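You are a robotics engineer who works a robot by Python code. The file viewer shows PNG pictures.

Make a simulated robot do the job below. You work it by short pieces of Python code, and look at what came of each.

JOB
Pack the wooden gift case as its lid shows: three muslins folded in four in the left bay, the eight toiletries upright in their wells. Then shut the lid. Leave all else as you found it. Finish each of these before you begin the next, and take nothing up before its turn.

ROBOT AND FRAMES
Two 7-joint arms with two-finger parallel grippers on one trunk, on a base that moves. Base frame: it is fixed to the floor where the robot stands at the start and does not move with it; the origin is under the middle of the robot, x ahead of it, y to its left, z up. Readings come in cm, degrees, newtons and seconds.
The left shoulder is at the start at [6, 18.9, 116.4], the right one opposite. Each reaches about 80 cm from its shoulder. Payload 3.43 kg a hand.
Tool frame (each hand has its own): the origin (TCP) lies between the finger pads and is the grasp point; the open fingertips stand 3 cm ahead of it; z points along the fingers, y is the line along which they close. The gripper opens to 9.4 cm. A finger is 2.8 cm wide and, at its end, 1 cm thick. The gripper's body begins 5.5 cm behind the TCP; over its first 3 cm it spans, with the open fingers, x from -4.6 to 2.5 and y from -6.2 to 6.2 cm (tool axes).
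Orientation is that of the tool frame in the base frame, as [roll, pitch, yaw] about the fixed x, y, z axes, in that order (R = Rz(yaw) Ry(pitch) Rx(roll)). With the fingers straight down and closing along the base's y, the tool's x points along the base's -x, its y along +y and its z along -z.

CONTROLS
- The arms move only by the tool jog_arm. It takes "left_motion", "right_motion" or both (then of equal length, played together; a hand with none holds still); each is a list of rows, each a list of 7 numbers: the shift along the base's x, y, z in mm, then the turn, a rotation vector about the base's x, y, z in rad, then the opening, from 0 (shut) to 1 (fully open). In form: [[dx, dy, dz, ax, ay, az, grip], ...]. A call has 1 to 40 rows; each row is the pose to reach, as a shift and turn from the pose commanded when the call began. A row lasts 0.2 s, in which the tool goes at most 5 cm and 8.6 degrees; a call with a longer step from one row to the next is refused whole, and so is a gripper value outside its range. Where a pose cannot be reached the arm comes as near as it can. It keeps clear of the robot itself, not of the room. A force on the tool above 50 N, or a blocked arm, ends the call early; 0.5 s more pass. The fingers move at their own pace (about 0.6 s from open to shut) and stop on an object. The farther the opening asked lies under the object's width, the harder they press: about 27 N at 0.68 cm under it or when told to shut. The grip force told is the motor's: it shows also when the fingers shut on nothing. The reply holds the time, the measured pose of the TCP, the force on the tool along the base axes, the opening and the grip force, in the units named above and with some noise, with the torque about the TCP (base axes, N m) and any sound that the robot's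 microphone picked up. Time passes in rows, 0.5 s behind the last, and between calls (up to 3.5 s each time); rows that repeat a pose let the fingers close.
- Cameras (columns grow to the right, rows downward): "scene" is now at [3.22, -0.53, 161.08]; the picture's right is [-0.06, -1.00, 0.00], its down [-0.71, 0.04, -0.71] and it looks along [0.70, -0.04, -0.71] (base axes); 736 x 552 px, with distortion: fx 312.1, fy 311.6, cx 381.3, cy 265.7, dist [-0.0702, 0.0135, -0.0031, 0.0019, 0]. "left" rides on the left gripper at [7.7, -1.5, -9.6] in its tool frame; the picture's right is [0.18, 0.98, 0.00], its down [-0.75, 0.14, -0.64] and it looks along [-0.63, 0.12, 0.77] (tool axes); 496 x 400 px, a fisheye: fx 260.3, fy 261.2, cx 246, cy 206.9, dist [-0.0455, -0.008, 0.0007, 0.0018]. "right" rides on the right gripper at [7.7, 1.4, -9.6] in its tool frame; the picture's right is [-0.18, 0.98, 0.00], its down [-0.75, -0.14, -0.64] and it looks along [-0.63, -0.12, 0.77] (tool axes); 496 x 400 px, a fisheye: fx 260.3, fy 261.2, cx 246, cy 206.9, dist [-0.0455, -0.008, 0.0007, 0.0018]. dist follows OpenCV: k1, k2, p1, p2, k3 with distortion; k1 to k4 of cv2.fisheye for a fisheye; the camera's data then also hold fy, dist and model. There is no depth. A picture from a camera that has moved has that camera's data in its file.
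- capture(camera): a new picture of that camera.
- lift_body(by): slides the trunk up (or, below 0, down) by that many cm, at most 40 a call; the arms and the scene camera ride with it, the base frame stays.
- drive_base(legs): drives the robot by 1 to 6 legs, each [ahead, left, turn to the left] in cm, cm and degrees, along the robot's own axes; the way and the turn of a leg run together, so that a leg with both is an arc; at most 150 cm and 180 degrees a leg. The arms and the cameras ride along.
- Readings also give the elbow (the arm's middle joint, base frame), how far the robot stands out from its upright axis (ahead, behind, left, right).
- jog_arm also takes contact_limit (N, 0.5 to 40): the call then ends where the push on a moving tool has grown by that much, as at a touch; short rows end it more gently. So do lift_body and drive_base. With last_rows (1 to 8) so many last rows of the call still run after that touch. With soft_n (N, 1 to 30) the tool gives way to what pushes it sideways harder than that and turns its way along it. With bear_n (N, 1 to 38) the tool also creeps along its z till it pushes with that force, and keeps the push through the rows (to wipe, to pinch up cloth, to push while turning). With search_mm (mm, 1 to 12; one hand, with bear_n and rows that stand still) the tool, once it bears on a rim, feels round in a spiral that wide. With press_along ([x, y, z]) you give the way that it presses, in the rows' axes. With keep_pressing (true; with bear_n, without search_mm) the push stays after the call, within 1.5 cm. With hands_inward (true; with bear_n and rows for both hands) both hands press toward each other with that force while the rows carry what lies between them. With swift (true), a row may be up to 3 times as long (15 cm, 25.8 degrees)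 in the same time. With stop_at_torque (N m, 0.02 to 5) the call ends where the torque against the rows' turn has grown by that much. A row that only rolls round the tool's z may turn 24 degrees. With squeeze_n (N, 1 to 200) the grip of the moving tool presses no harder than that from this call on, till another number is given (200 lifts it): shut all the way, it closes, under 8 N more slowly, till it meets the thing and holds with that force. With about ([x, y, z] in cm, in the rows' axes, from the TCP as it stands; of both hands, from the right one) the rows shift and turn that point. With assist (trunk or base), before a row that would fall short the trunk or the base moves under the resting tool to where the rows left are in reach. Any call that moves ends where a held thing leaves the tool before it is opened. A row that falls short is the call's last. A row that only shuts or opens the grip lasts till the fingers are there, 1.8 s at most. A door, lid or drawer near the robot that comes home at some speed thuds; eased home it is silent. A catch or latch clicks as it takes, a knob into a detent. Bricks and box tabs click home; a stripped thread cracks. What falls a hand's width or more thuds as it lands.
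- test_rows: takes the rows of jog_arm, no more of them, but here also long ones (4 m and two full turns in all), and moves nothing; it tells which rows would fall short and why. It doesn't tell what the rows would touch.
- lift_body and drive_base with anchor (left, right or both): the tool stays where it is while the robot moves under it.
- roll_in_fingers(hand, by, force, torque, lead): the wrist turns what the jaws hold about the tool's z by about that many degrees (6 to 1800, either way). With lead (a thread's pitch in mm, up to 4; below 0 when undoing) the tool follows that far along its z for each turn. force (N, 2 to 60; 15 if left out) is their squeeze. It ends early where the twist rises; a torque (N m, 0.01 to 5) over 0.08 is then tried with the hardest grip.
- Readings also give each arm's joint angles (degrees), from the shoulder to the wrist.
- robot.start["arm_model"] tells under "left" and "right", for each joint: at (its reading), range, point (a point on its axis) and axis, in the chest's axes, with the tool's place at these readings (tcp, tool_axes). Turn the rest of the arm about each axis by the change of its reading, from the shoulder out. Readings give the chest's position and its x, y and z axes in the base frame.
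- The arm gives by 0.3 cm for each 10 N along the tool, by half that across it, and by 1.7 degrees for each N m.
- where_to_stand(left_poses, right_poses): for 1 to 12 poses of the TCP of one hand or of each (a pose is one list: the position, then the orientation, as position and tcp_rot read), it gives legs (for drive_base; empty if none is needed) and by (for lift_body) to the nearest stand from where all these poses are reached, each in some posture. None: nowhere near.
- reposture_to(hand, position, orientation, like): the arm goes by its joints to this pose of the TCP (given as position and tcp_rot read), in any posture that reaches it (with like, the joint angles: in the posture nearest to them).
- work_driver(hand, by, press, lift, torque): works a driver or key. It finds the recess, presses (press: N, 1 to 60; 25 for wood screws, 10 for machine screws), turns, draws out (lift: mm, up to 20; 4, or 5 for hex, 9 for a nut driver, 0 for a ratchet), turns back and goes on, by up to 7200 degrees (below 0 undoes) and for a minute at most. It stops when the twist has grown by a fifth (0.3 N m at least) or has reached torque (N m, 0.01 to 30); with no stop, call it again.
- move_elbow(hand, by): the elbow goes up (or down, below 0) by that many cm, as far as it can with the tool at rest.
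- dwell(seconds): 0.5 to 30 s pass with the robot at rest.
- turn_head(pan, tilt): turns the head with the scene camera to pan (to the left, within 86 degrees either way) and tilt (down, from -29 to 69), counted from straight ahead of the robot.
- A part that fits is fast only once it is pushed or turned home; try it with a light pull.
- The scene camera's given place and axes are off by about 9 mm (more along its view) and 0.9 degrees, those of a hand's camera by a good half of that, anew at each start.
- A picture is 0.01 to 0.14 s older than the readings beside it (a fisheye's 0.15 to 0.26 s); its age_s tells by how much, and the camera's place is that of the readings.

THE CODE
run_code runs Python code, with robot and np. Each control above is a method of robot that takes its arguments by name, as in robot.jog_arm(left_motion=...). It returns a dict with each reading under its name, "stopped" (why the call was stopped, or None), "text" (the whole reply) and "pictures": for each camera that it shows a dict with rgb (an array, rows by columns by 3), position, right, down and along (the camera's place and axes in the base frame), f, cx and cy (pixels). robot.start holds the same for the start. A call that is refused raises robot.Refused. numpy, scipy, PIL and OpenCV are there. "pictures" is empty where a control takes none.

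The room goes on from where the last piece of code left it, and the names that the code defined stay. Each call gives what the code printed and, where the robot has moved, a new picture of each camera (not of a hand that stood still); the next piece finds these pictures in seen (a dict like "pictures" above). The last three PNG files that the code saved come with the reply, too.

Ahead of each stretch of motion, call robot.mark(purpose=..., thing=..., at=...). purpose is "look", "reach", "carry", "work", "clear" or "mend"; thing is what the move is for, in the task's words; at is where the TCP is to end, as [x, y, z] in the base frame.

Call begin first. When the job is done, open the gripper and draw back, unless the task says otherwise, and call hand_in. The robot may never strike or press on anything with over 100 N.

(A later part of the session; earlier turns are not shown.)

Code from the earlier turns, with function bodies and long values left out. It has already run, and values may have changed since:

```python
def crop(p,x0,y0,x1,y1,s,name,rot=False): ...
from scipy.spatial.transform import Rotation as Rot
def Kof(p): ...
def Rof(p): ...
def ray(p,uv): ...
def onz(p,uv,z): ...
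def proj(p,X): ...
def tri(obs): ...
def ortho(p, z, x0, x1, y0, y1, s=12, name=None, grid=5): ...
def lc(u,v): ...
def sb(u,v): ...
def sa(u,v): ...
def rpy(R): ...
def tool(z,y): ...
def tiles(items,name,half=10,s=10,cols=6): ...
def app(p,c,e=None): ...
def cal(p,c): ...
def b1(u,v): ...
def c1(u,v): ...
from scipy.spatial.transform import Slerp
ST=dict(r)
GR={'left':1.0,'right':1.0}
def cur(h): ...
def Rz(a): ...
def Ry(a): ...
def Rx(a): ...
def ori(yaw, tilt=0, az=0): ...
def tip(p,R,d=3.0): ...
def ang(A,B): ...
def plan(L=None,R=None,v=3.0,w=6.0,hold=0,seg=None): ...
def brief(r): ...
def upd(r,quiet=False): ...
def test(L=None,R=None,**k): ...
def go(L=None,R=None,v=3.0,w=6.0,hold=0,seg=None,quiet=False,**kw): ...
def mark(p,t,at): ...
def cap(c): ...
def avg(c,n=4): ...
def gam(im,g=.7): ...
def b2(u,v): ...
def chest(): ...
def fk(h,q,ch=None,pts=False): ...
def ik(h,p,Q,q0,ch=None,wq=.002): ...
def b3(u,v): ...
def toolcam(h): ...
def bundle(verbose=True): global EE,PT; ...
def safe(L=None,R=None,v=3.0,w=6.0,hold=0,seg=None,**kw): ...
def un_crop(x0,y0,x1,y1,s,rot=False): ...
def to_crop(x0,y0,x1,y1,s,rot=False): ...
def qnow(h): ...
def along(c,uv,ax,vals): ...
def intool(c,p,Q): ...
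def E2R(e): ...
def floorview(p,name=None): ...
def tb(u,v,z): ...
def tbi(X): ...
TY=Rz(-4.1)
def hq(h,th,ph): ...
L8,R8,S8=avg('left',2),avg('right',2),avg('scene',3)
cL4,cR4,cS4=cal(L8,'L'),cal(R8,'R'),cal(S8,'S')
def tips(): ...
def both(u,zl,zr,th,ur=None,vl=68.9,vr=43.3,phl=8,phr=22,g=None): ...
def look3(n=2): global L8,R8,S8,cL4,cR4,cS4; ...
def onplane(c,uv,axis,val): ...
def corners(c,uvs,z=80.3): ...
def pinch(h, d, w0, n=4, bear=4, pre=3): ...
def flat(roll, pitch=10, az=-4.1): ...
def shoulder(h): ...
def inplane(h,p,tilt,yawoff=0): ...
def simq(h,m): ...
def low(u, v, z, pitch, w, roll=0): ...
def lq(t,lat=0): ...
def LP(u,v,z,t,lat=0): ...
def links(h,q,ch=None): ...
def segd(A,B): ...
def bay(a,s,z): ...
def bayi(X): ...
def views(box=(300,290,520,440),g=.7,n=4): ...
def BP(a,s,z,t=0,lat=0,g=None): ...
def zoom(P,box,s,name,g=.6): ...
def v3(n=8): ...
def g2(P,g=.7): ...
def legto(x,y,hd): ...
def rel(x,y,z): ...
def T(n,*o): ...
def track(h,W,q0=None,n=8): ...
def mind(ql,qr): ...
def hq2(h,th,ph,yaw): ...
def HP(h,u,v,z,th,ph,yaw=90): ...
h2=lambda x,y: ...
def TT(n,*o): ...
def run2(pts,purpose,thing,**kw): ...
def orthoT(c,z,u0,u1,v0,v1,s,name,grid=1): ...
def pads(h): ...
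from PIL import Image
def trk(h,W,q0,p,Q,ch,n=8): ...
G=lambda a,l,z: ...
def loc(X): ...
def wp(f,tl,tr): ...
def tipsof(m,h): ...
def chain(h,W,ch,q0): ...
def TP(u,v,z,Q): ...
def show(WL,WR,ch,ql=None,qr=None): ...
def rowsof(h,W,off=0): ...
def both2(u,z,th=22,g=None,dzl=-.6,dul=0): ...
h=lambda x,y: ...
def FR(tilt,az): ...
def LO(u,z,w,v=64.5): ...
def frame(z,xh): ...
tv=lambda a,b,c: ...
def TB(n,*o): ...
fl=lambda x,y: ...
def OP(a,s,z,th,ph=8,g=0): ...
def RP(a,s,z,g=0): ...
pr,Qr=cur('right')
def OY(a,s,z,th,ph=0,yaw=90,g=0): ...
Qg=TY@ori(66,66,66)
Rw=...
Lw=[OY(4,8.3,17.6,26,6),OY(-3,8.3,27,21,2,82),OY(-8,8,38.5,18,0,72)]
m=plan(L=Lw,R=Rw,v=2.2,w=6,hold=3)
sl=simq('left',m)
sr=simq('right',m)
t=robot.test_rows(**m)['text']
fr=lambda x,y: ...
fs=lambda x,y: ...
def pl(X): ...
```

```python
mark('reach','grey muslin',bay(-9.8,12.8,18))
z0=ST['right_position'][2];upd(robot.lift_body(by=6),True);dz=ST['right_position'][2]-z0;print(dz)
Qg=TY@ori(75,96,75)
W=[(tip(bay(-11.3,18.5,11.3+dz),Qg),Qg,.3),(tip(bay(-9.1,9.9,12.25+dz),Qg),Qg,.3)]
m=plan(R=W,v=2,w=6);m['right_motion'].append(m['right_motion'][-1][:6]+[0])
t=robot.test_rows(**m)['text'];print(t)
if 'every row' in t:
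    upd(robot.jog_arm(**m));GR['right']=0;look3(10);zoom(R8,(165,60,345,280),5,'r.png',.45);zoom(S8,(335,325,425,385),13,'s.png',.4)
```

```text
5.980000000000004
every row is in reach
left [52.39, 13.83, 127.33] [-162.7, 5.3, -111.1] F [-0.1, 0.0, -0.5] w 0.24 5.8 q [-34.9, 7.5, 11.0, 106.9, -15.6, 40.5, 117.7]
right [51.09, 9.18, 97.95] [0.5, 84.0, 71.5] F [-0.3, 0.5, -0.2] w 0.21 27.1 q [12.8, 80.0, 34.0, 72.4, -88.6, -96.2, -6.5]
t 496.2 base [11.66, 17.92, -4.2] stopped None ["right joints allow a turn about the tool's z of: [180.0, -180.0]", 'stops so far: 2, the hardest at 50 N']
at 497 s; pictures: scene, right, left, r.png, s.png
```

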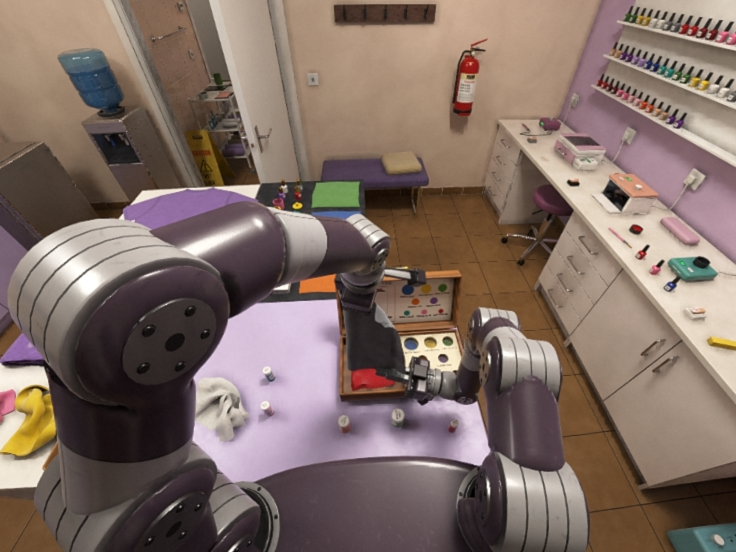

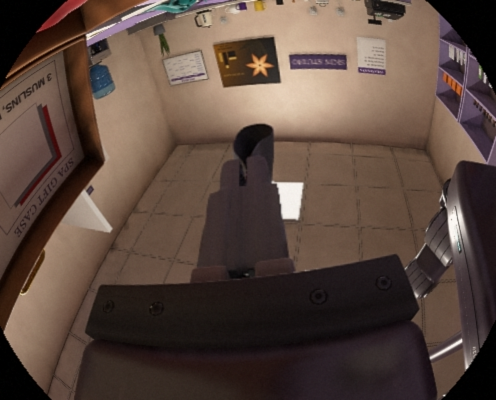

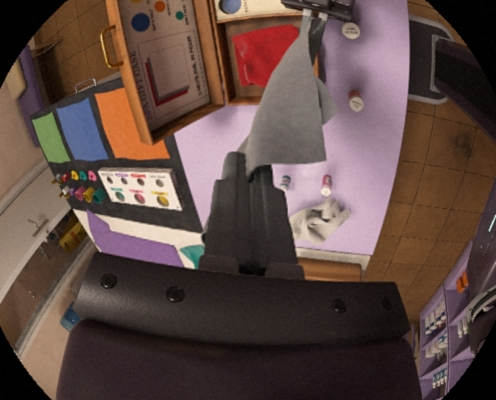

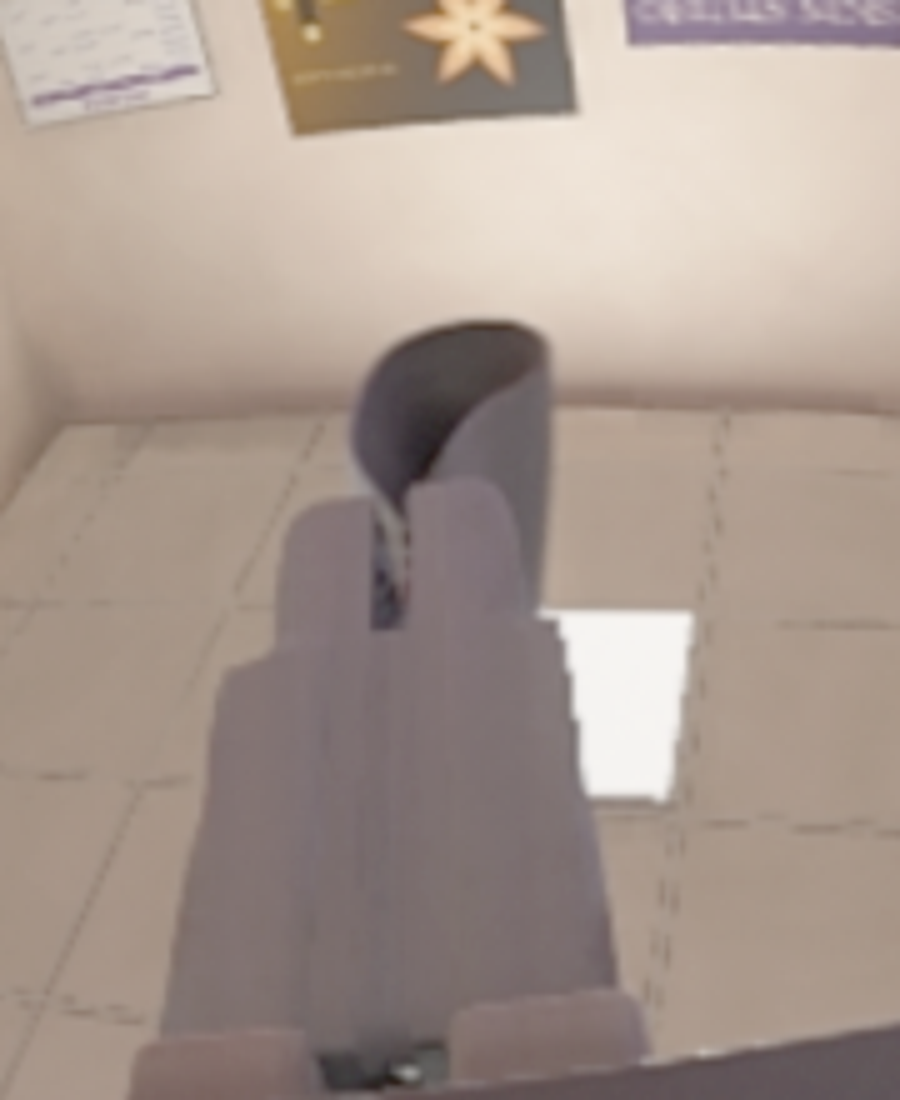

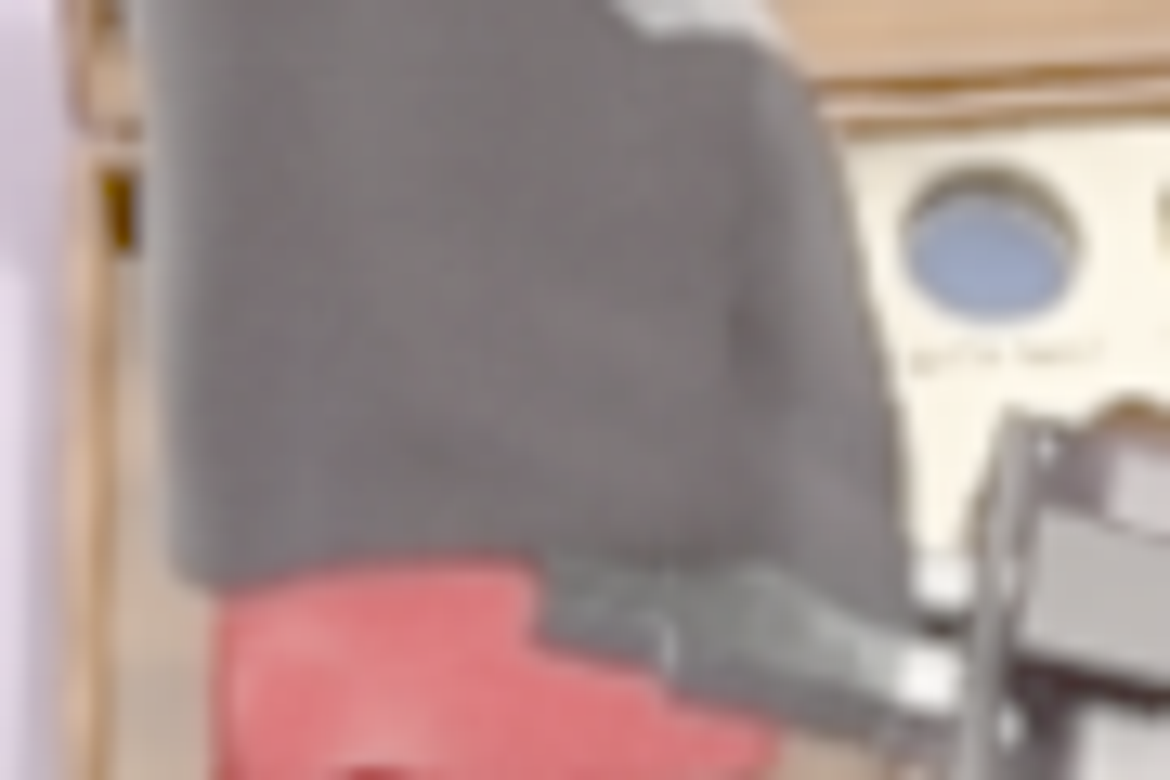

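```python
import inspect
look3(3)
```

```text
at 497 s; pictures: none, as the robot has not moved
```

```python
views((230,150,560,420),.7,3)
Image.fromarray(np.uint8(np.clip(S8['rgb'],0,255))).crop((230,150,560,420)).resize((1320,1080),Image.BICUBIC).save('s.png')
print(qnow('left'),qnow('right'),GR)
```

```text
[-34.9   7.5  11.  106.9 -15.6  40.5 117.7] [ 12.8  80.   34.   72.4 -88.6 -96.2  -6.5] {'left': 0.0, 'right': 0}
at 497 s; pictures: l.png, r.png, s.png
```

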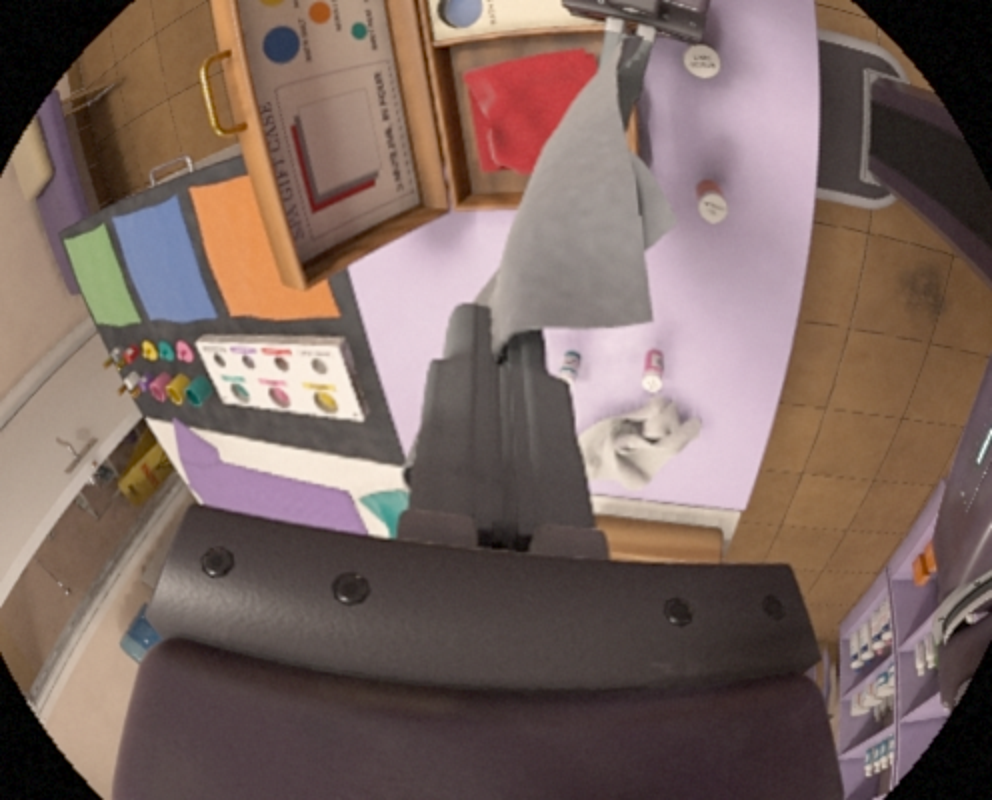

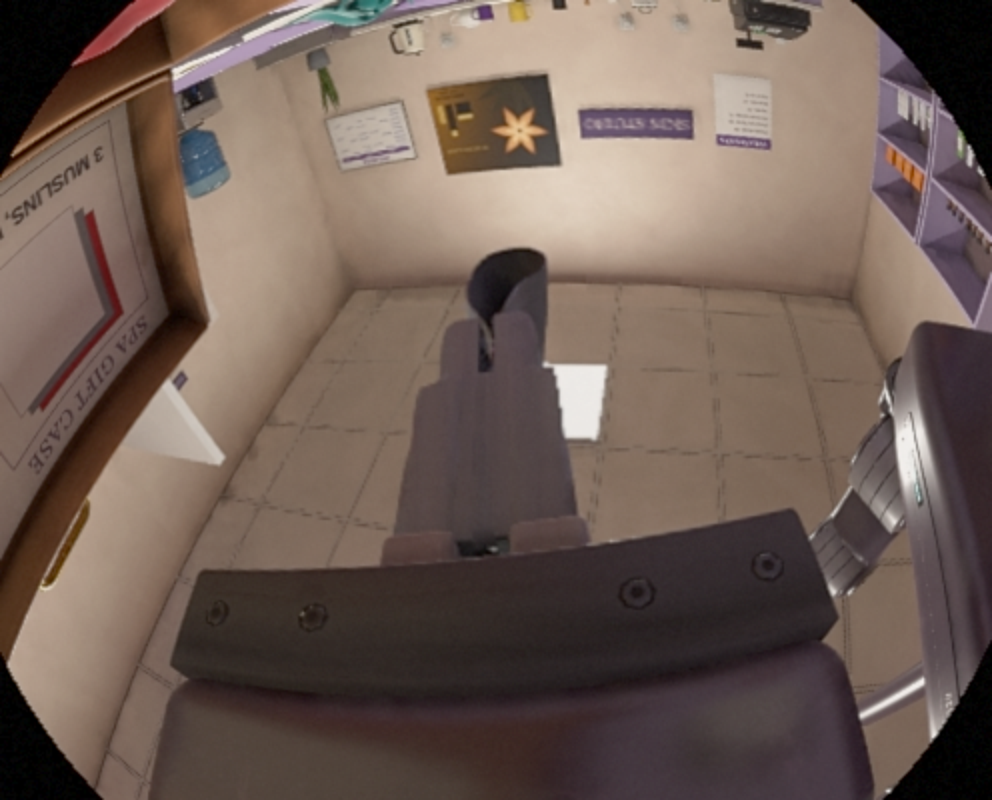

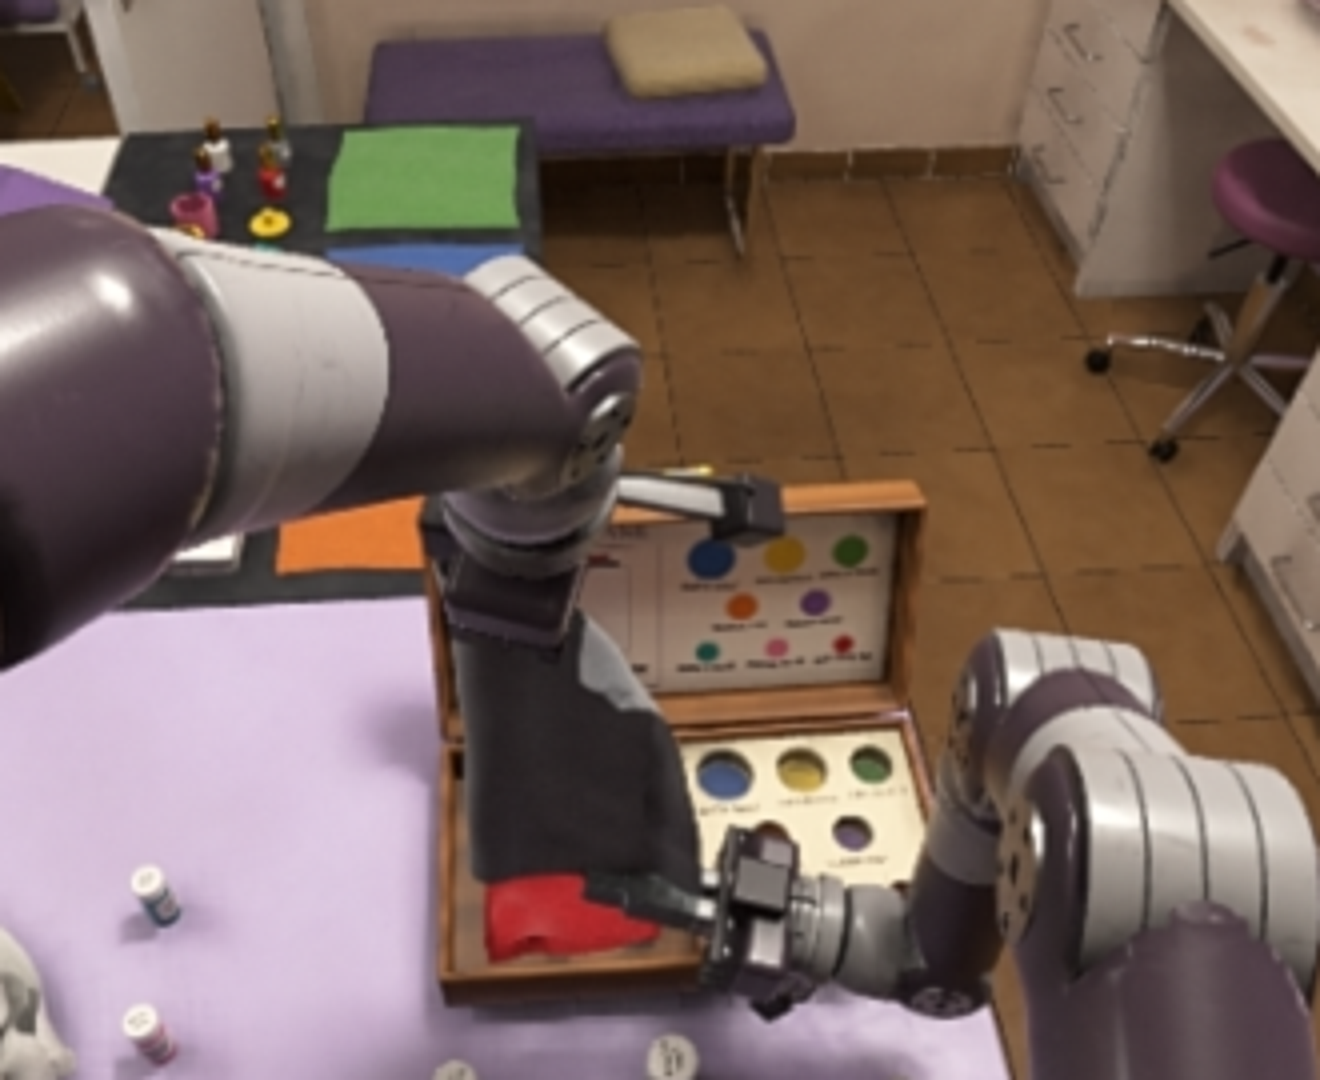

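```python
look3(6)
zoom(R8,(200,105,300,205),9,'r.png',.55)
zoom(L8,(260,0,360,110),9,'l.png',.7)
zoom(S8,(335,330,435,400),12,'s.png',.5)
```

```text
at 497 s; pictures: r.png, l.png, s.png
```

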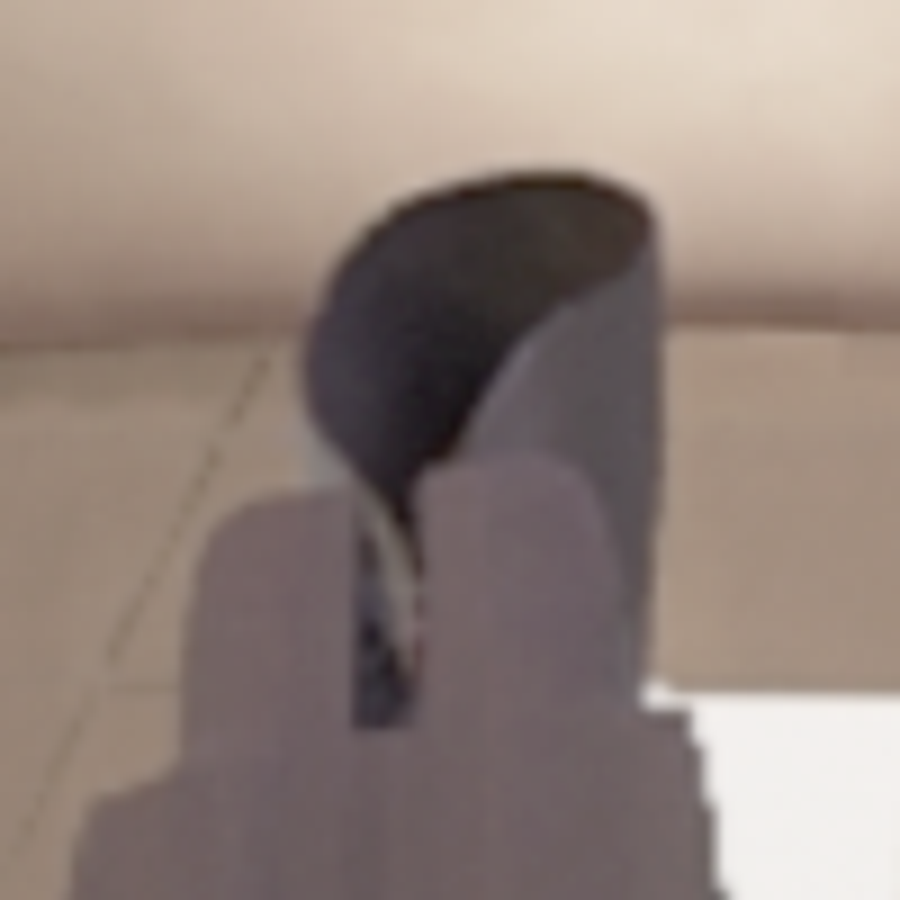

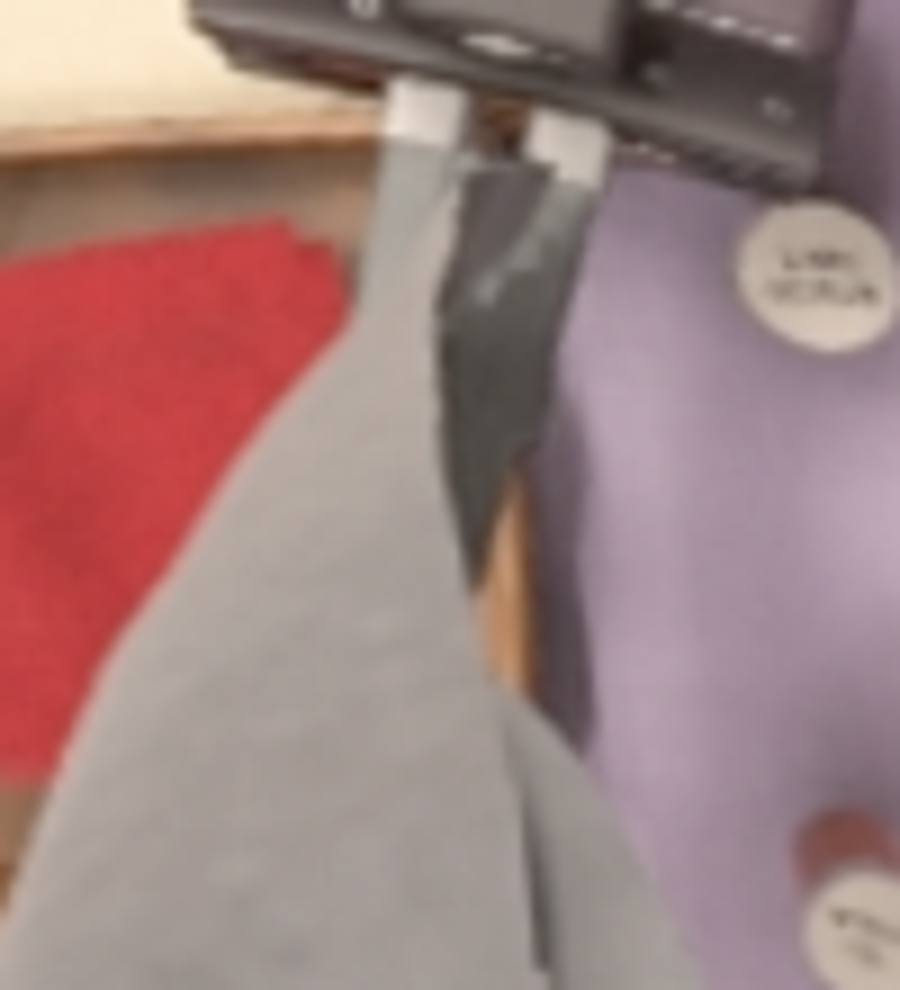

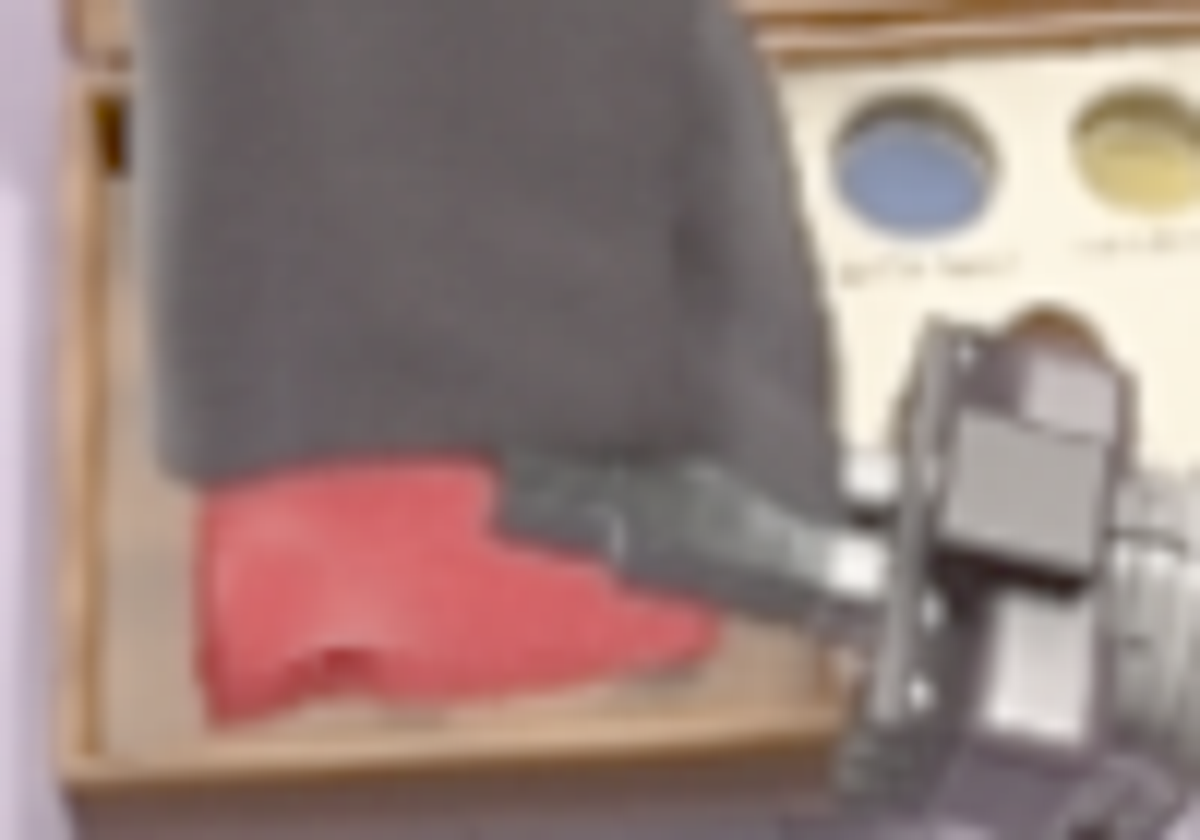

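```python
def RB(a,s,z,yaw,tilt,az=78,g=0): Q=TY@ori(yaw,tilt,az);return (tip(bay(a,s,z),Q),Q,g)
WL=[OY(-13,8.3,38.5,14,0,82),OY(-13,8.3,29.5,12,0,90),OY(-8,8.3,27,15,0,90),OY(-2,8.3,24,20),OY(2.5,8.3,20.5,24),OY(4.3,8.3,17.5,26),OY(9,8.3,14,30)]
WR=[RB(-16.5,10.5,15.5,35,72,76),RB(-17.5,11,8.5,15,55),RB(-16.5,11.5,8,5,48),RB(-13.5,12,7.8,0,45),RB(-10.5,12.5,7.5,0,42),RB(-8,13,6,0,40),RB(-6.3,15.8,4,0,38)]
c=chest(); print(c)
show([w[:2] for w in WL],[w[:2] for w in WR],c)
print(robot.test_rows(left_motion=rowsof('left',WL),right_motion=rowsof('right',WR))['text'])
```

```text
(array([ 11.94,  17.61, 130.04]), array([[ 9.975e-01,  7.070e-02,  1.500e-03],
       [-7.070e-02,  9.975e-01, -6.000e-04],
       [-1.500e-03,  5.000e-04,  1.000e+00]]))
   [-39   7  16 115 -16  32 134] 0 [ 16  66  39  97 -85 -73  19] 0 24.2
   [-38  16  25 112 -23  19 149] 0 [ 10  69  36  97 -74 -59  37] 0 21.8
   [-34  22  28 103 -31  16 153] 0 [  6  66  34 100 -68 -53  48] 0 20.9
   [-31  29  34  89 -43  15 162] 0 [  5  66  29  99 -70 -48  59] 0 20.5
   [-29  35  40  75 -54  14 170] 0 [  4  67  24  97 -73 -44  66] 0 20.1
   [-28  38  49  62 -57  14 172] 0 [  3  71  20  92 -77 -41  72] 0 18.2
   [-26  50  49  46 -60  15 172] 0 [  7  76  17  87 -85 -38  78] 0 20.8
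every row is in reach
at 497 s; pictures: scene
```

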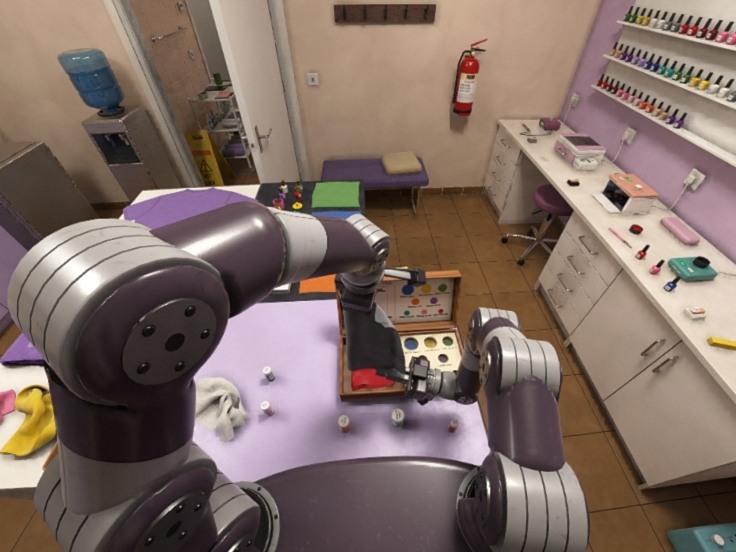

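```python
l=OY(-13,8.3,38.3,14,0,85);r_=RB(-16.5,10.8,15.2,22,58,77)
mark('carry','grey muslin',l[0])
safe(L=[l],R=[r_],v=2.0,w=6,hold=1)
views((300,310,460,440),.7,4)
zoom(S8,(310,310,460,440),8,'s.png',.6)
```

```text
left [47.61, 13.82, 121.18] [-166.2, 1.4, -99.0] F [-0.3, -0.1, -0.3] w 0.24 5.8 q [-39.0, 6.5, 17.6, 113.9, -16.6, 32.3, 137.2]
right [43.89, 9.1, 96.77] [127.4, 29.2, -176.4] F [0.1, 0.1, -0.1] w 0.21 26.9 q [10.8, 56.7, 36.7, 106.3, -76.2, -60.7, 32.1]
t 499.7 base [11.66, 17.92, -4.2] stopped None ["left joints allow a turn about the tool's z of: [310.0, -30.0]", "right joints allow a turn about the tool's z of: [140.0, -230.0]", 'stops so far: 2, the hardest at 50 N']
at 500 s; pictures: scene, right, left, l.png, r.png, s.png
```

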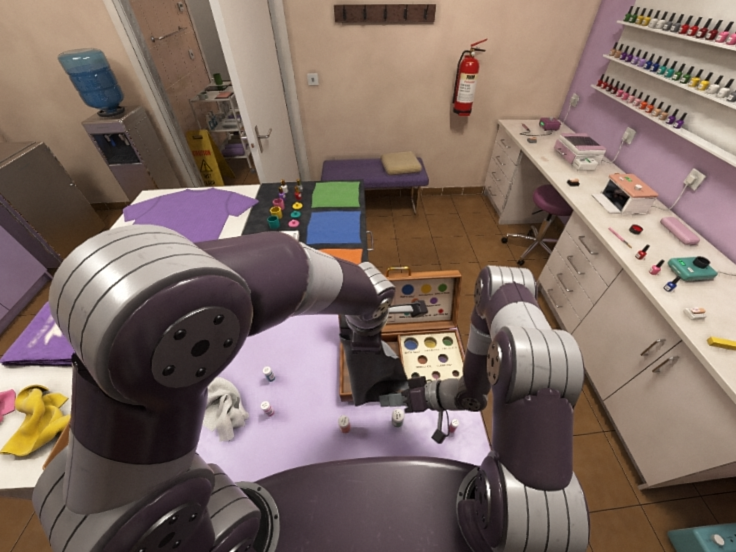

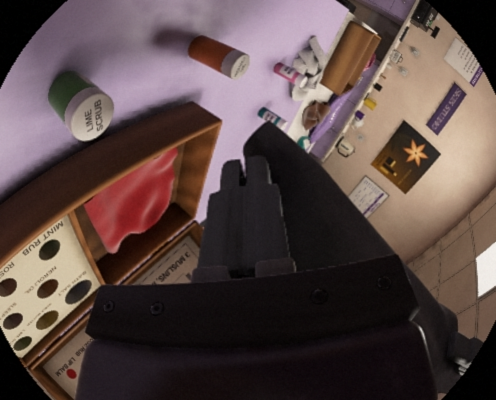

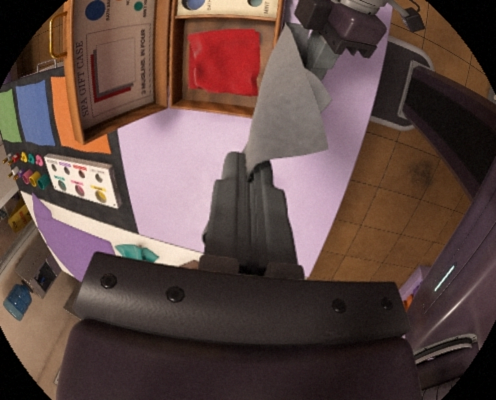

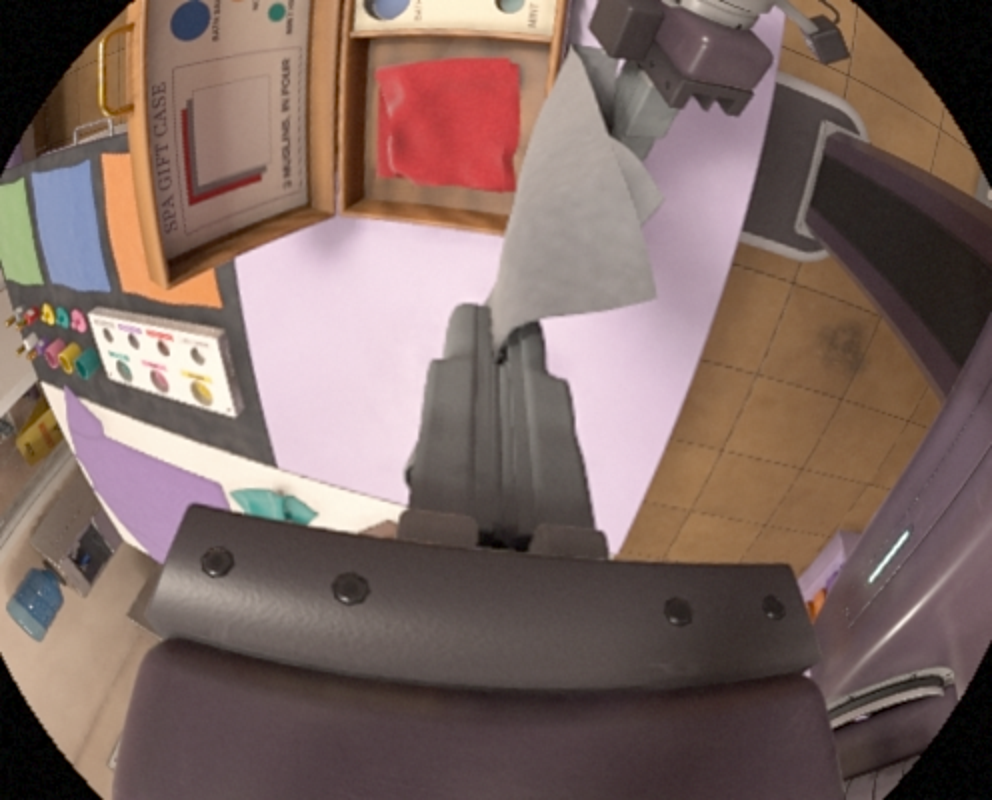

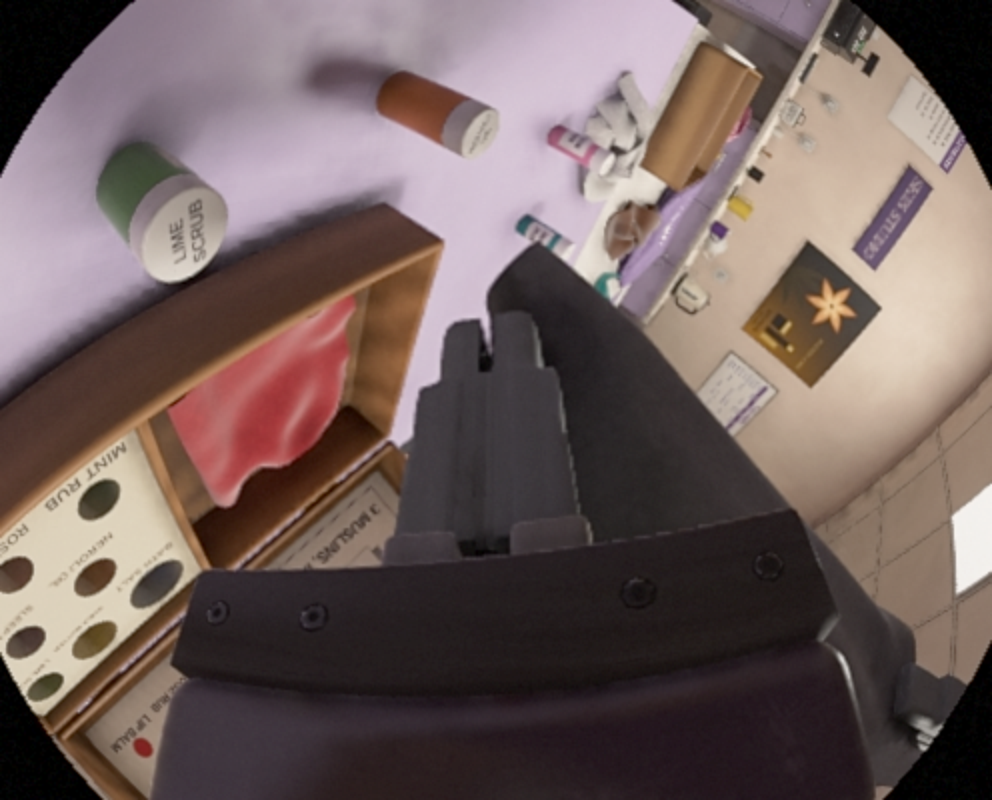

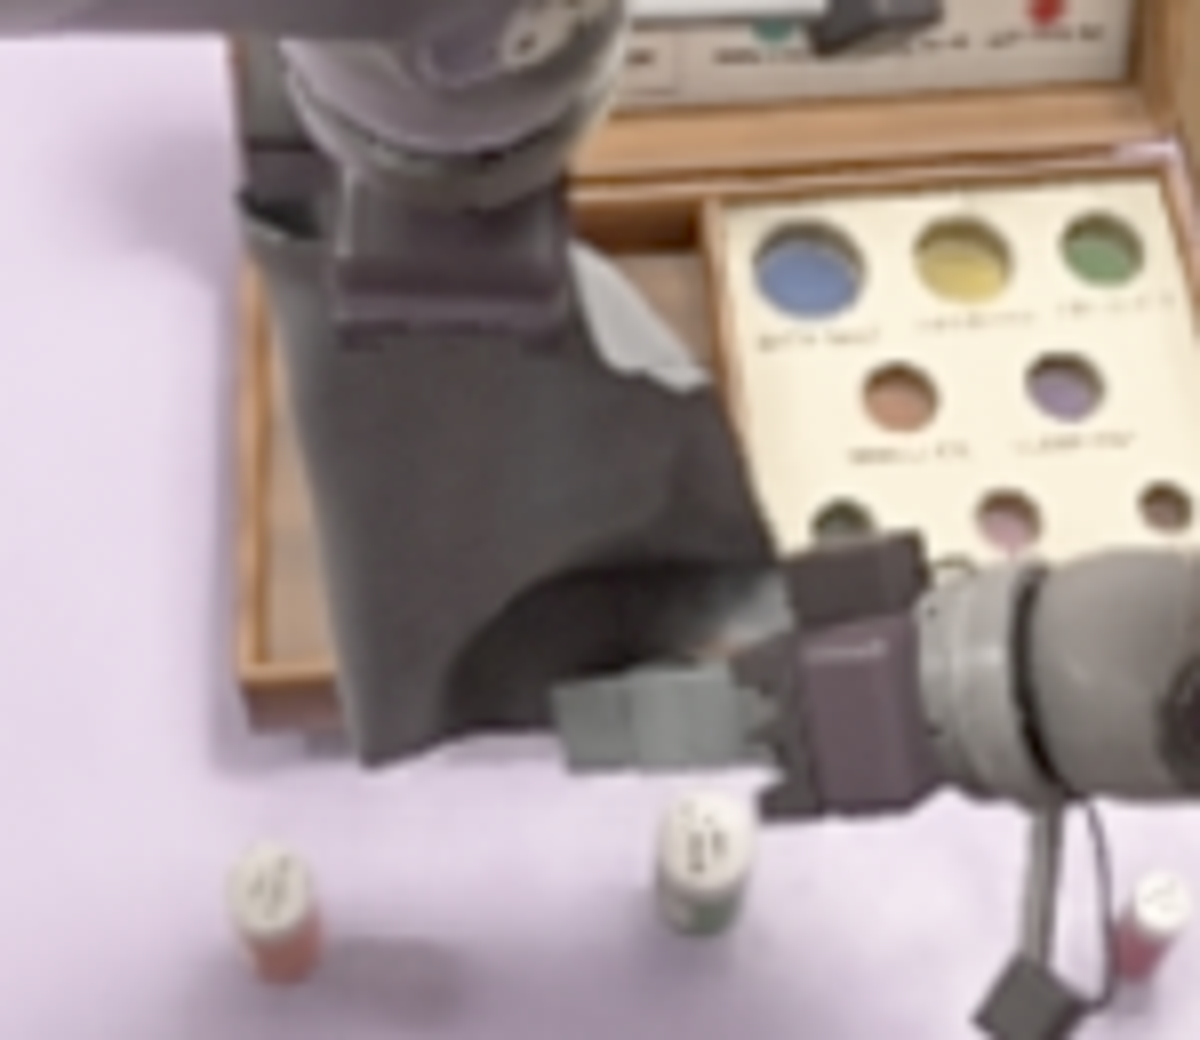

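```python
look3(8)
zoom(R8,(200,105,320,225),8,'r.png',.4)
zoom(L8,(250,10,350,120),9,'l.png',.8)
zoom(S8,(345,360,425,415),14,'s.png',.45)
```

```text
at 500 s; pictures: r.png, l.png, s.png
```

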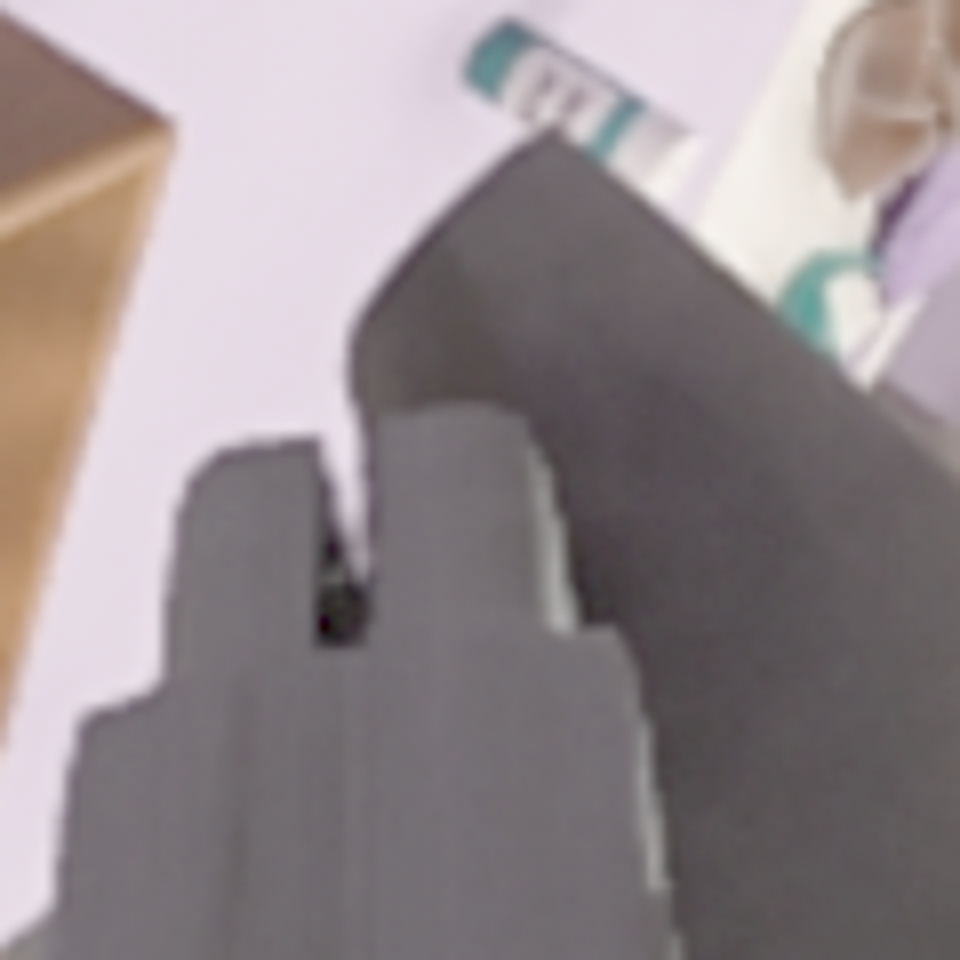

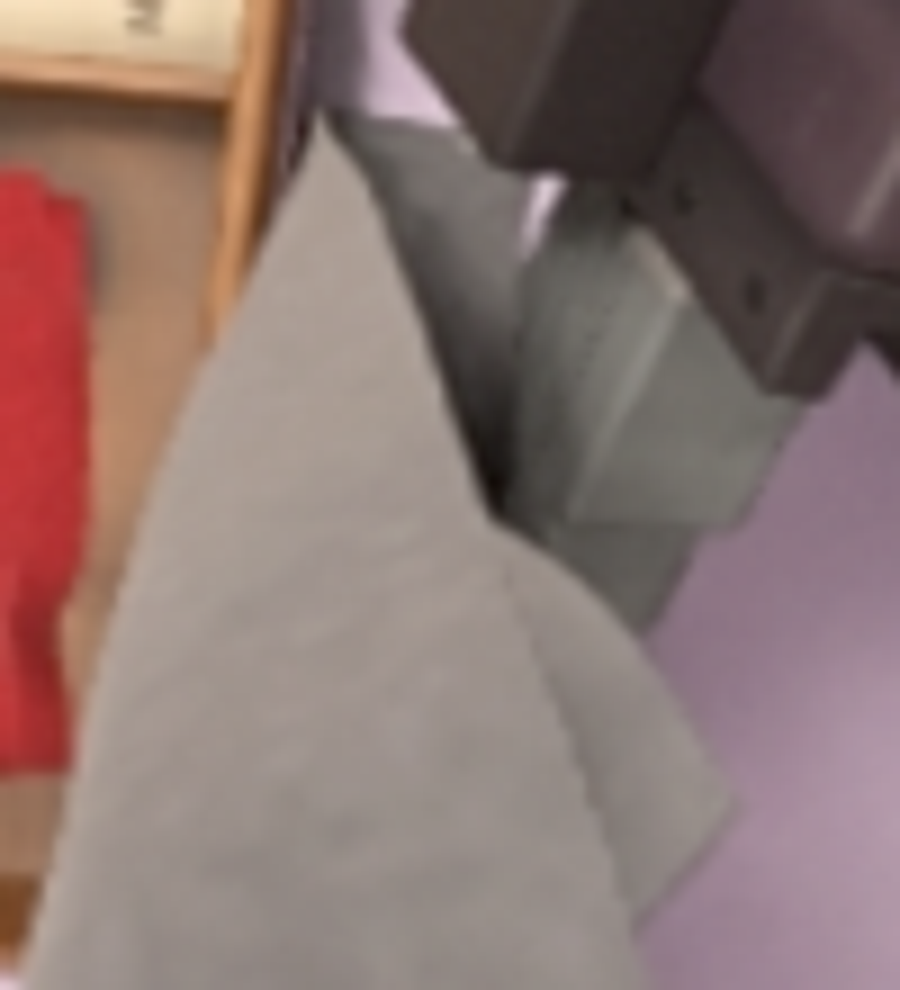

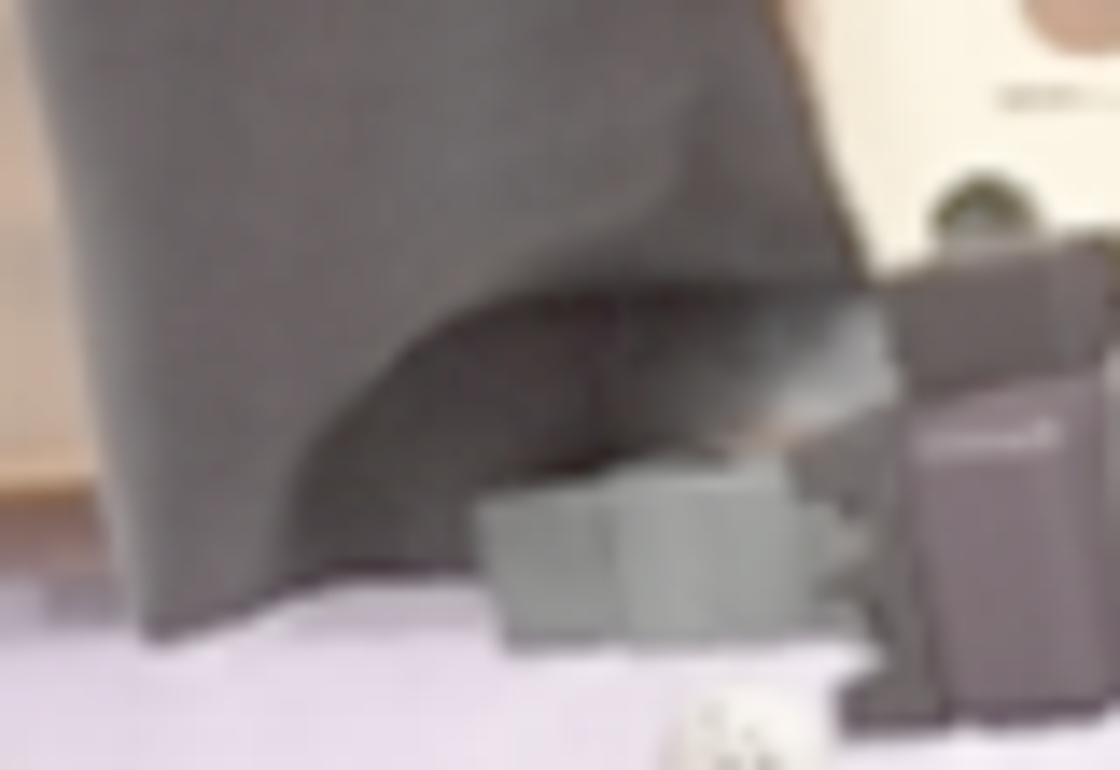

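```python
z_=lambda x0,y0,s:(lambda x,y:(x0+(x+.5)/s-.5,y0+(y+.5)/s-.5))
fr=z_(200,105,8);fl=z_(250,10,9);fs=z_(345,360,14)
X=TB('spine end',(cR4,fr(550,130)),(cS4,fs(150,642)))
X2=TB('edge bend',(cL4,fl(325,115)),(cS4,fs(870,280)))
X3=TB('lower corner~',(cL4,fl(555,175)),(cS4,fs(895,400)))
X4=TB('upper top corner',(cL4,fl(735,800)),(cS4,z_(310,310,8)(610,372)))
p,Q=cur('right');print(bayi(p+3*Q[:,2]),[((x-p)@Q).round(1) for x in (X,X2,X3)])
p,Q=cur('left');print(bayi(p+3*Q[:,2]),[np.linalg.norm(x-p-3*Q[:,2]).round(1) for x in (X,X2,X3)])
TB('lower top corner',(cL4,h(655,297)),(cS4,z_(310,310,8)(575,240)))
```

```text
spine end [-16.4   4.1  12.5] 0.3
edge bend [-11.9  17.9  16.2] 0.7
lower corner~ [-15.2  17.6  18.6] 0.2
upper top corner [-16.5  12.6  37.4] 14.1
[-16.5  10.8  15.2] [array([ 0.4,  1.8, 10. ]), array([-3.6, -5.3, -2.5]), array([-2. , -1.9, -4.2])]
[-13.    8.3  38.3] [np.float64(26.3), np.float64(24.1), np.float64(21.9)]
lower top corner [-16.1  11.8  42.4] 22.2
at 500 s; pictures: none, as the robot has not moved
```

```python
c=chest();c2=(c[0]-[0,0,6],c[1])
WL=[OY(-8.5,8.5,31.5,15,0,88),OY(-2,8.8,26,20),OY(3,8.8,21,24),OY(6.3,8.8,17.2,27),OY(8.6,8.8,14.2,30)]
WR=[RB(-11,9.6,8.3,10,49),RB(-6.9,8.9,4.6,0,42,82),RB(-6.8,8.7,3.8,0,42,85),RB(-6.8,8.7,3.8,0,42,85),RB(-6.8,8.7,3.8,0,42,85)]
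show([w[:2] for w in WL],[w[:2] for w in WR],c2)
W2=WL+[OY(8,8.8,9.5,28),OY(3,8.8,6.5,25),OY(-3.3,8.8,4.5,25)]
print(robot.test_rows(left_motion=rowsof('left',W2))['text'])
print(robot.test_rows(left_motion=rowsof('left',W2,np.array([0,0,6])))['text'])
def bodypts(w,op=0):
    p,Q=w[:2];return np.array([bayi(p+Q@np.array([x,y,z])) for x in (-4.6,2.5) for y in (-6.2,6.2) for z in (-5.5,)])
print(bodypts(WR[-1]),bayi(WR[-1][0]+WR[-1][1]@[7.7,1.4,-9.6]))
print(bodypts(WL[-1]))
```

```text
[-35  13  17 107 -16  32 136] 0 [  2  56  28 104 -73 -51  58] 0 18.4
   [-31  24  22  97 -27  23 145] 0 [ -3  65  18  95 -81 -42  84] 0 15.9
   [-29  33  27  85 -40  18 155] 0 [ -3  68  17  93 -85 -42  89] 0 15.8
   [-28  39  32  74 -50  16 164] 0 [ -3  68  17  93 -85 -42  89] 0 15.8
   [-27  43  38  63 -59  15 172] 0 [ -3  68  17  93 -85 -42  89] 0 16.3
every row is in reach
every row is in reach
[[-2.6 19.1  6.3]
 [-2.8  9.8 14.5]
 [-9.7 18.9  5.8]
 [-9.9  9.7 14.1]] [-15.3  15.9  13.6]
[[ 9.7  4.2 24.7]
 [-1.   4.2 18.5]
 [ 9.7 11.3 24.7]
 [-1.  11.3 18.5]]
at 500 s; pictures: scene
```

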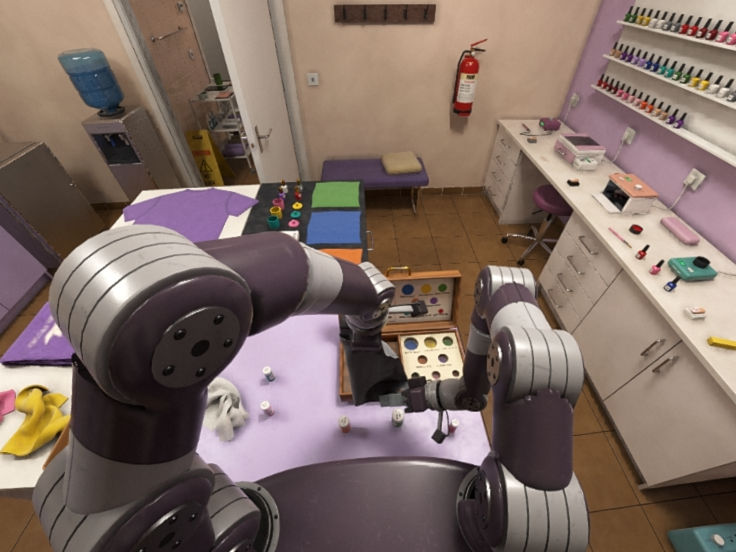

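```python
WL=[OY(-7.5,8.5,32.9,15,0,88),OY(-3,8.7,30.8,18),OY(0.3,8.8,26,21),OY(3.6,8.8,21.5,24),OY(6.5,8.8,17.5,27)]
WR=[RB(-11,9.8,9.8,12,50,79),RB(-7.2,9,8.0,4,43,82),RB(-6.7,8.8,4.8,0,40,85),RB(-6.7,8.7,4.3,0,40,85),RB(-6.7,8.7,4.3,0,40,85)]
show([w[:2] for w in WL],[w[:2] for w in WR],chest())
mark('carry','grey muslin',WL[-1][0])
safe(L=WL,R=WR,v=1.7,w=5,hold=1)
views((300,310,460,440),.7,4)
zoom(S8,(310,310,460,440),8,'s.png',.6)
```

```text
[-34  18  20 105 -20  25 139] 0 [  3  66  28  95 -75 -52  56] 0 19.0
   [-31  25  21  98 -25  22 143] 0 [ -2  69  20  90 -80 -43  78] 0 16.5
   [-30  32  27  89 -37  17 154] 0 [ -3  76  16  85 -84 -40  89] 0 15.6
   [-29  38  34  76 -48  15 164] 0 [ -4  77  16  84 -84 -40  89] 0 14.8
   [-27  44  40  63 -57  14 171] 0 [ -4  77  16  84 -84 -40  89] 0 15.7
left [66.38, 12.06, 100.23] [-153.1, 0.0, -94.1] F [-0.4, 0.1, -0.7] w 0.24 5.8 q [-27.6, 43.4, 41.1, 63.3, -57.4, 14.4, 171.5]
right [54.2, 11.09, 86.58] [140.4, 3.2, 174.6] F [0.1, -0.1, -0.4] w 0.21 27.7 q [-3.7, 76.5, 16.8, 84.8, -83.1, -39.4, 87.7]
t 504.0 base [11.66, 17.92, -4.2] stopped None ["left joints allow a turn about the tool's z of: [360.0, -30.0]", "right joints allow a turn about the tool's z of: [80.0, -300.0]", 'stops so far: 2, the hardest at 50 N']
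at 504 s; pictures: scene, right, left, l.png, r.png, s.png
```

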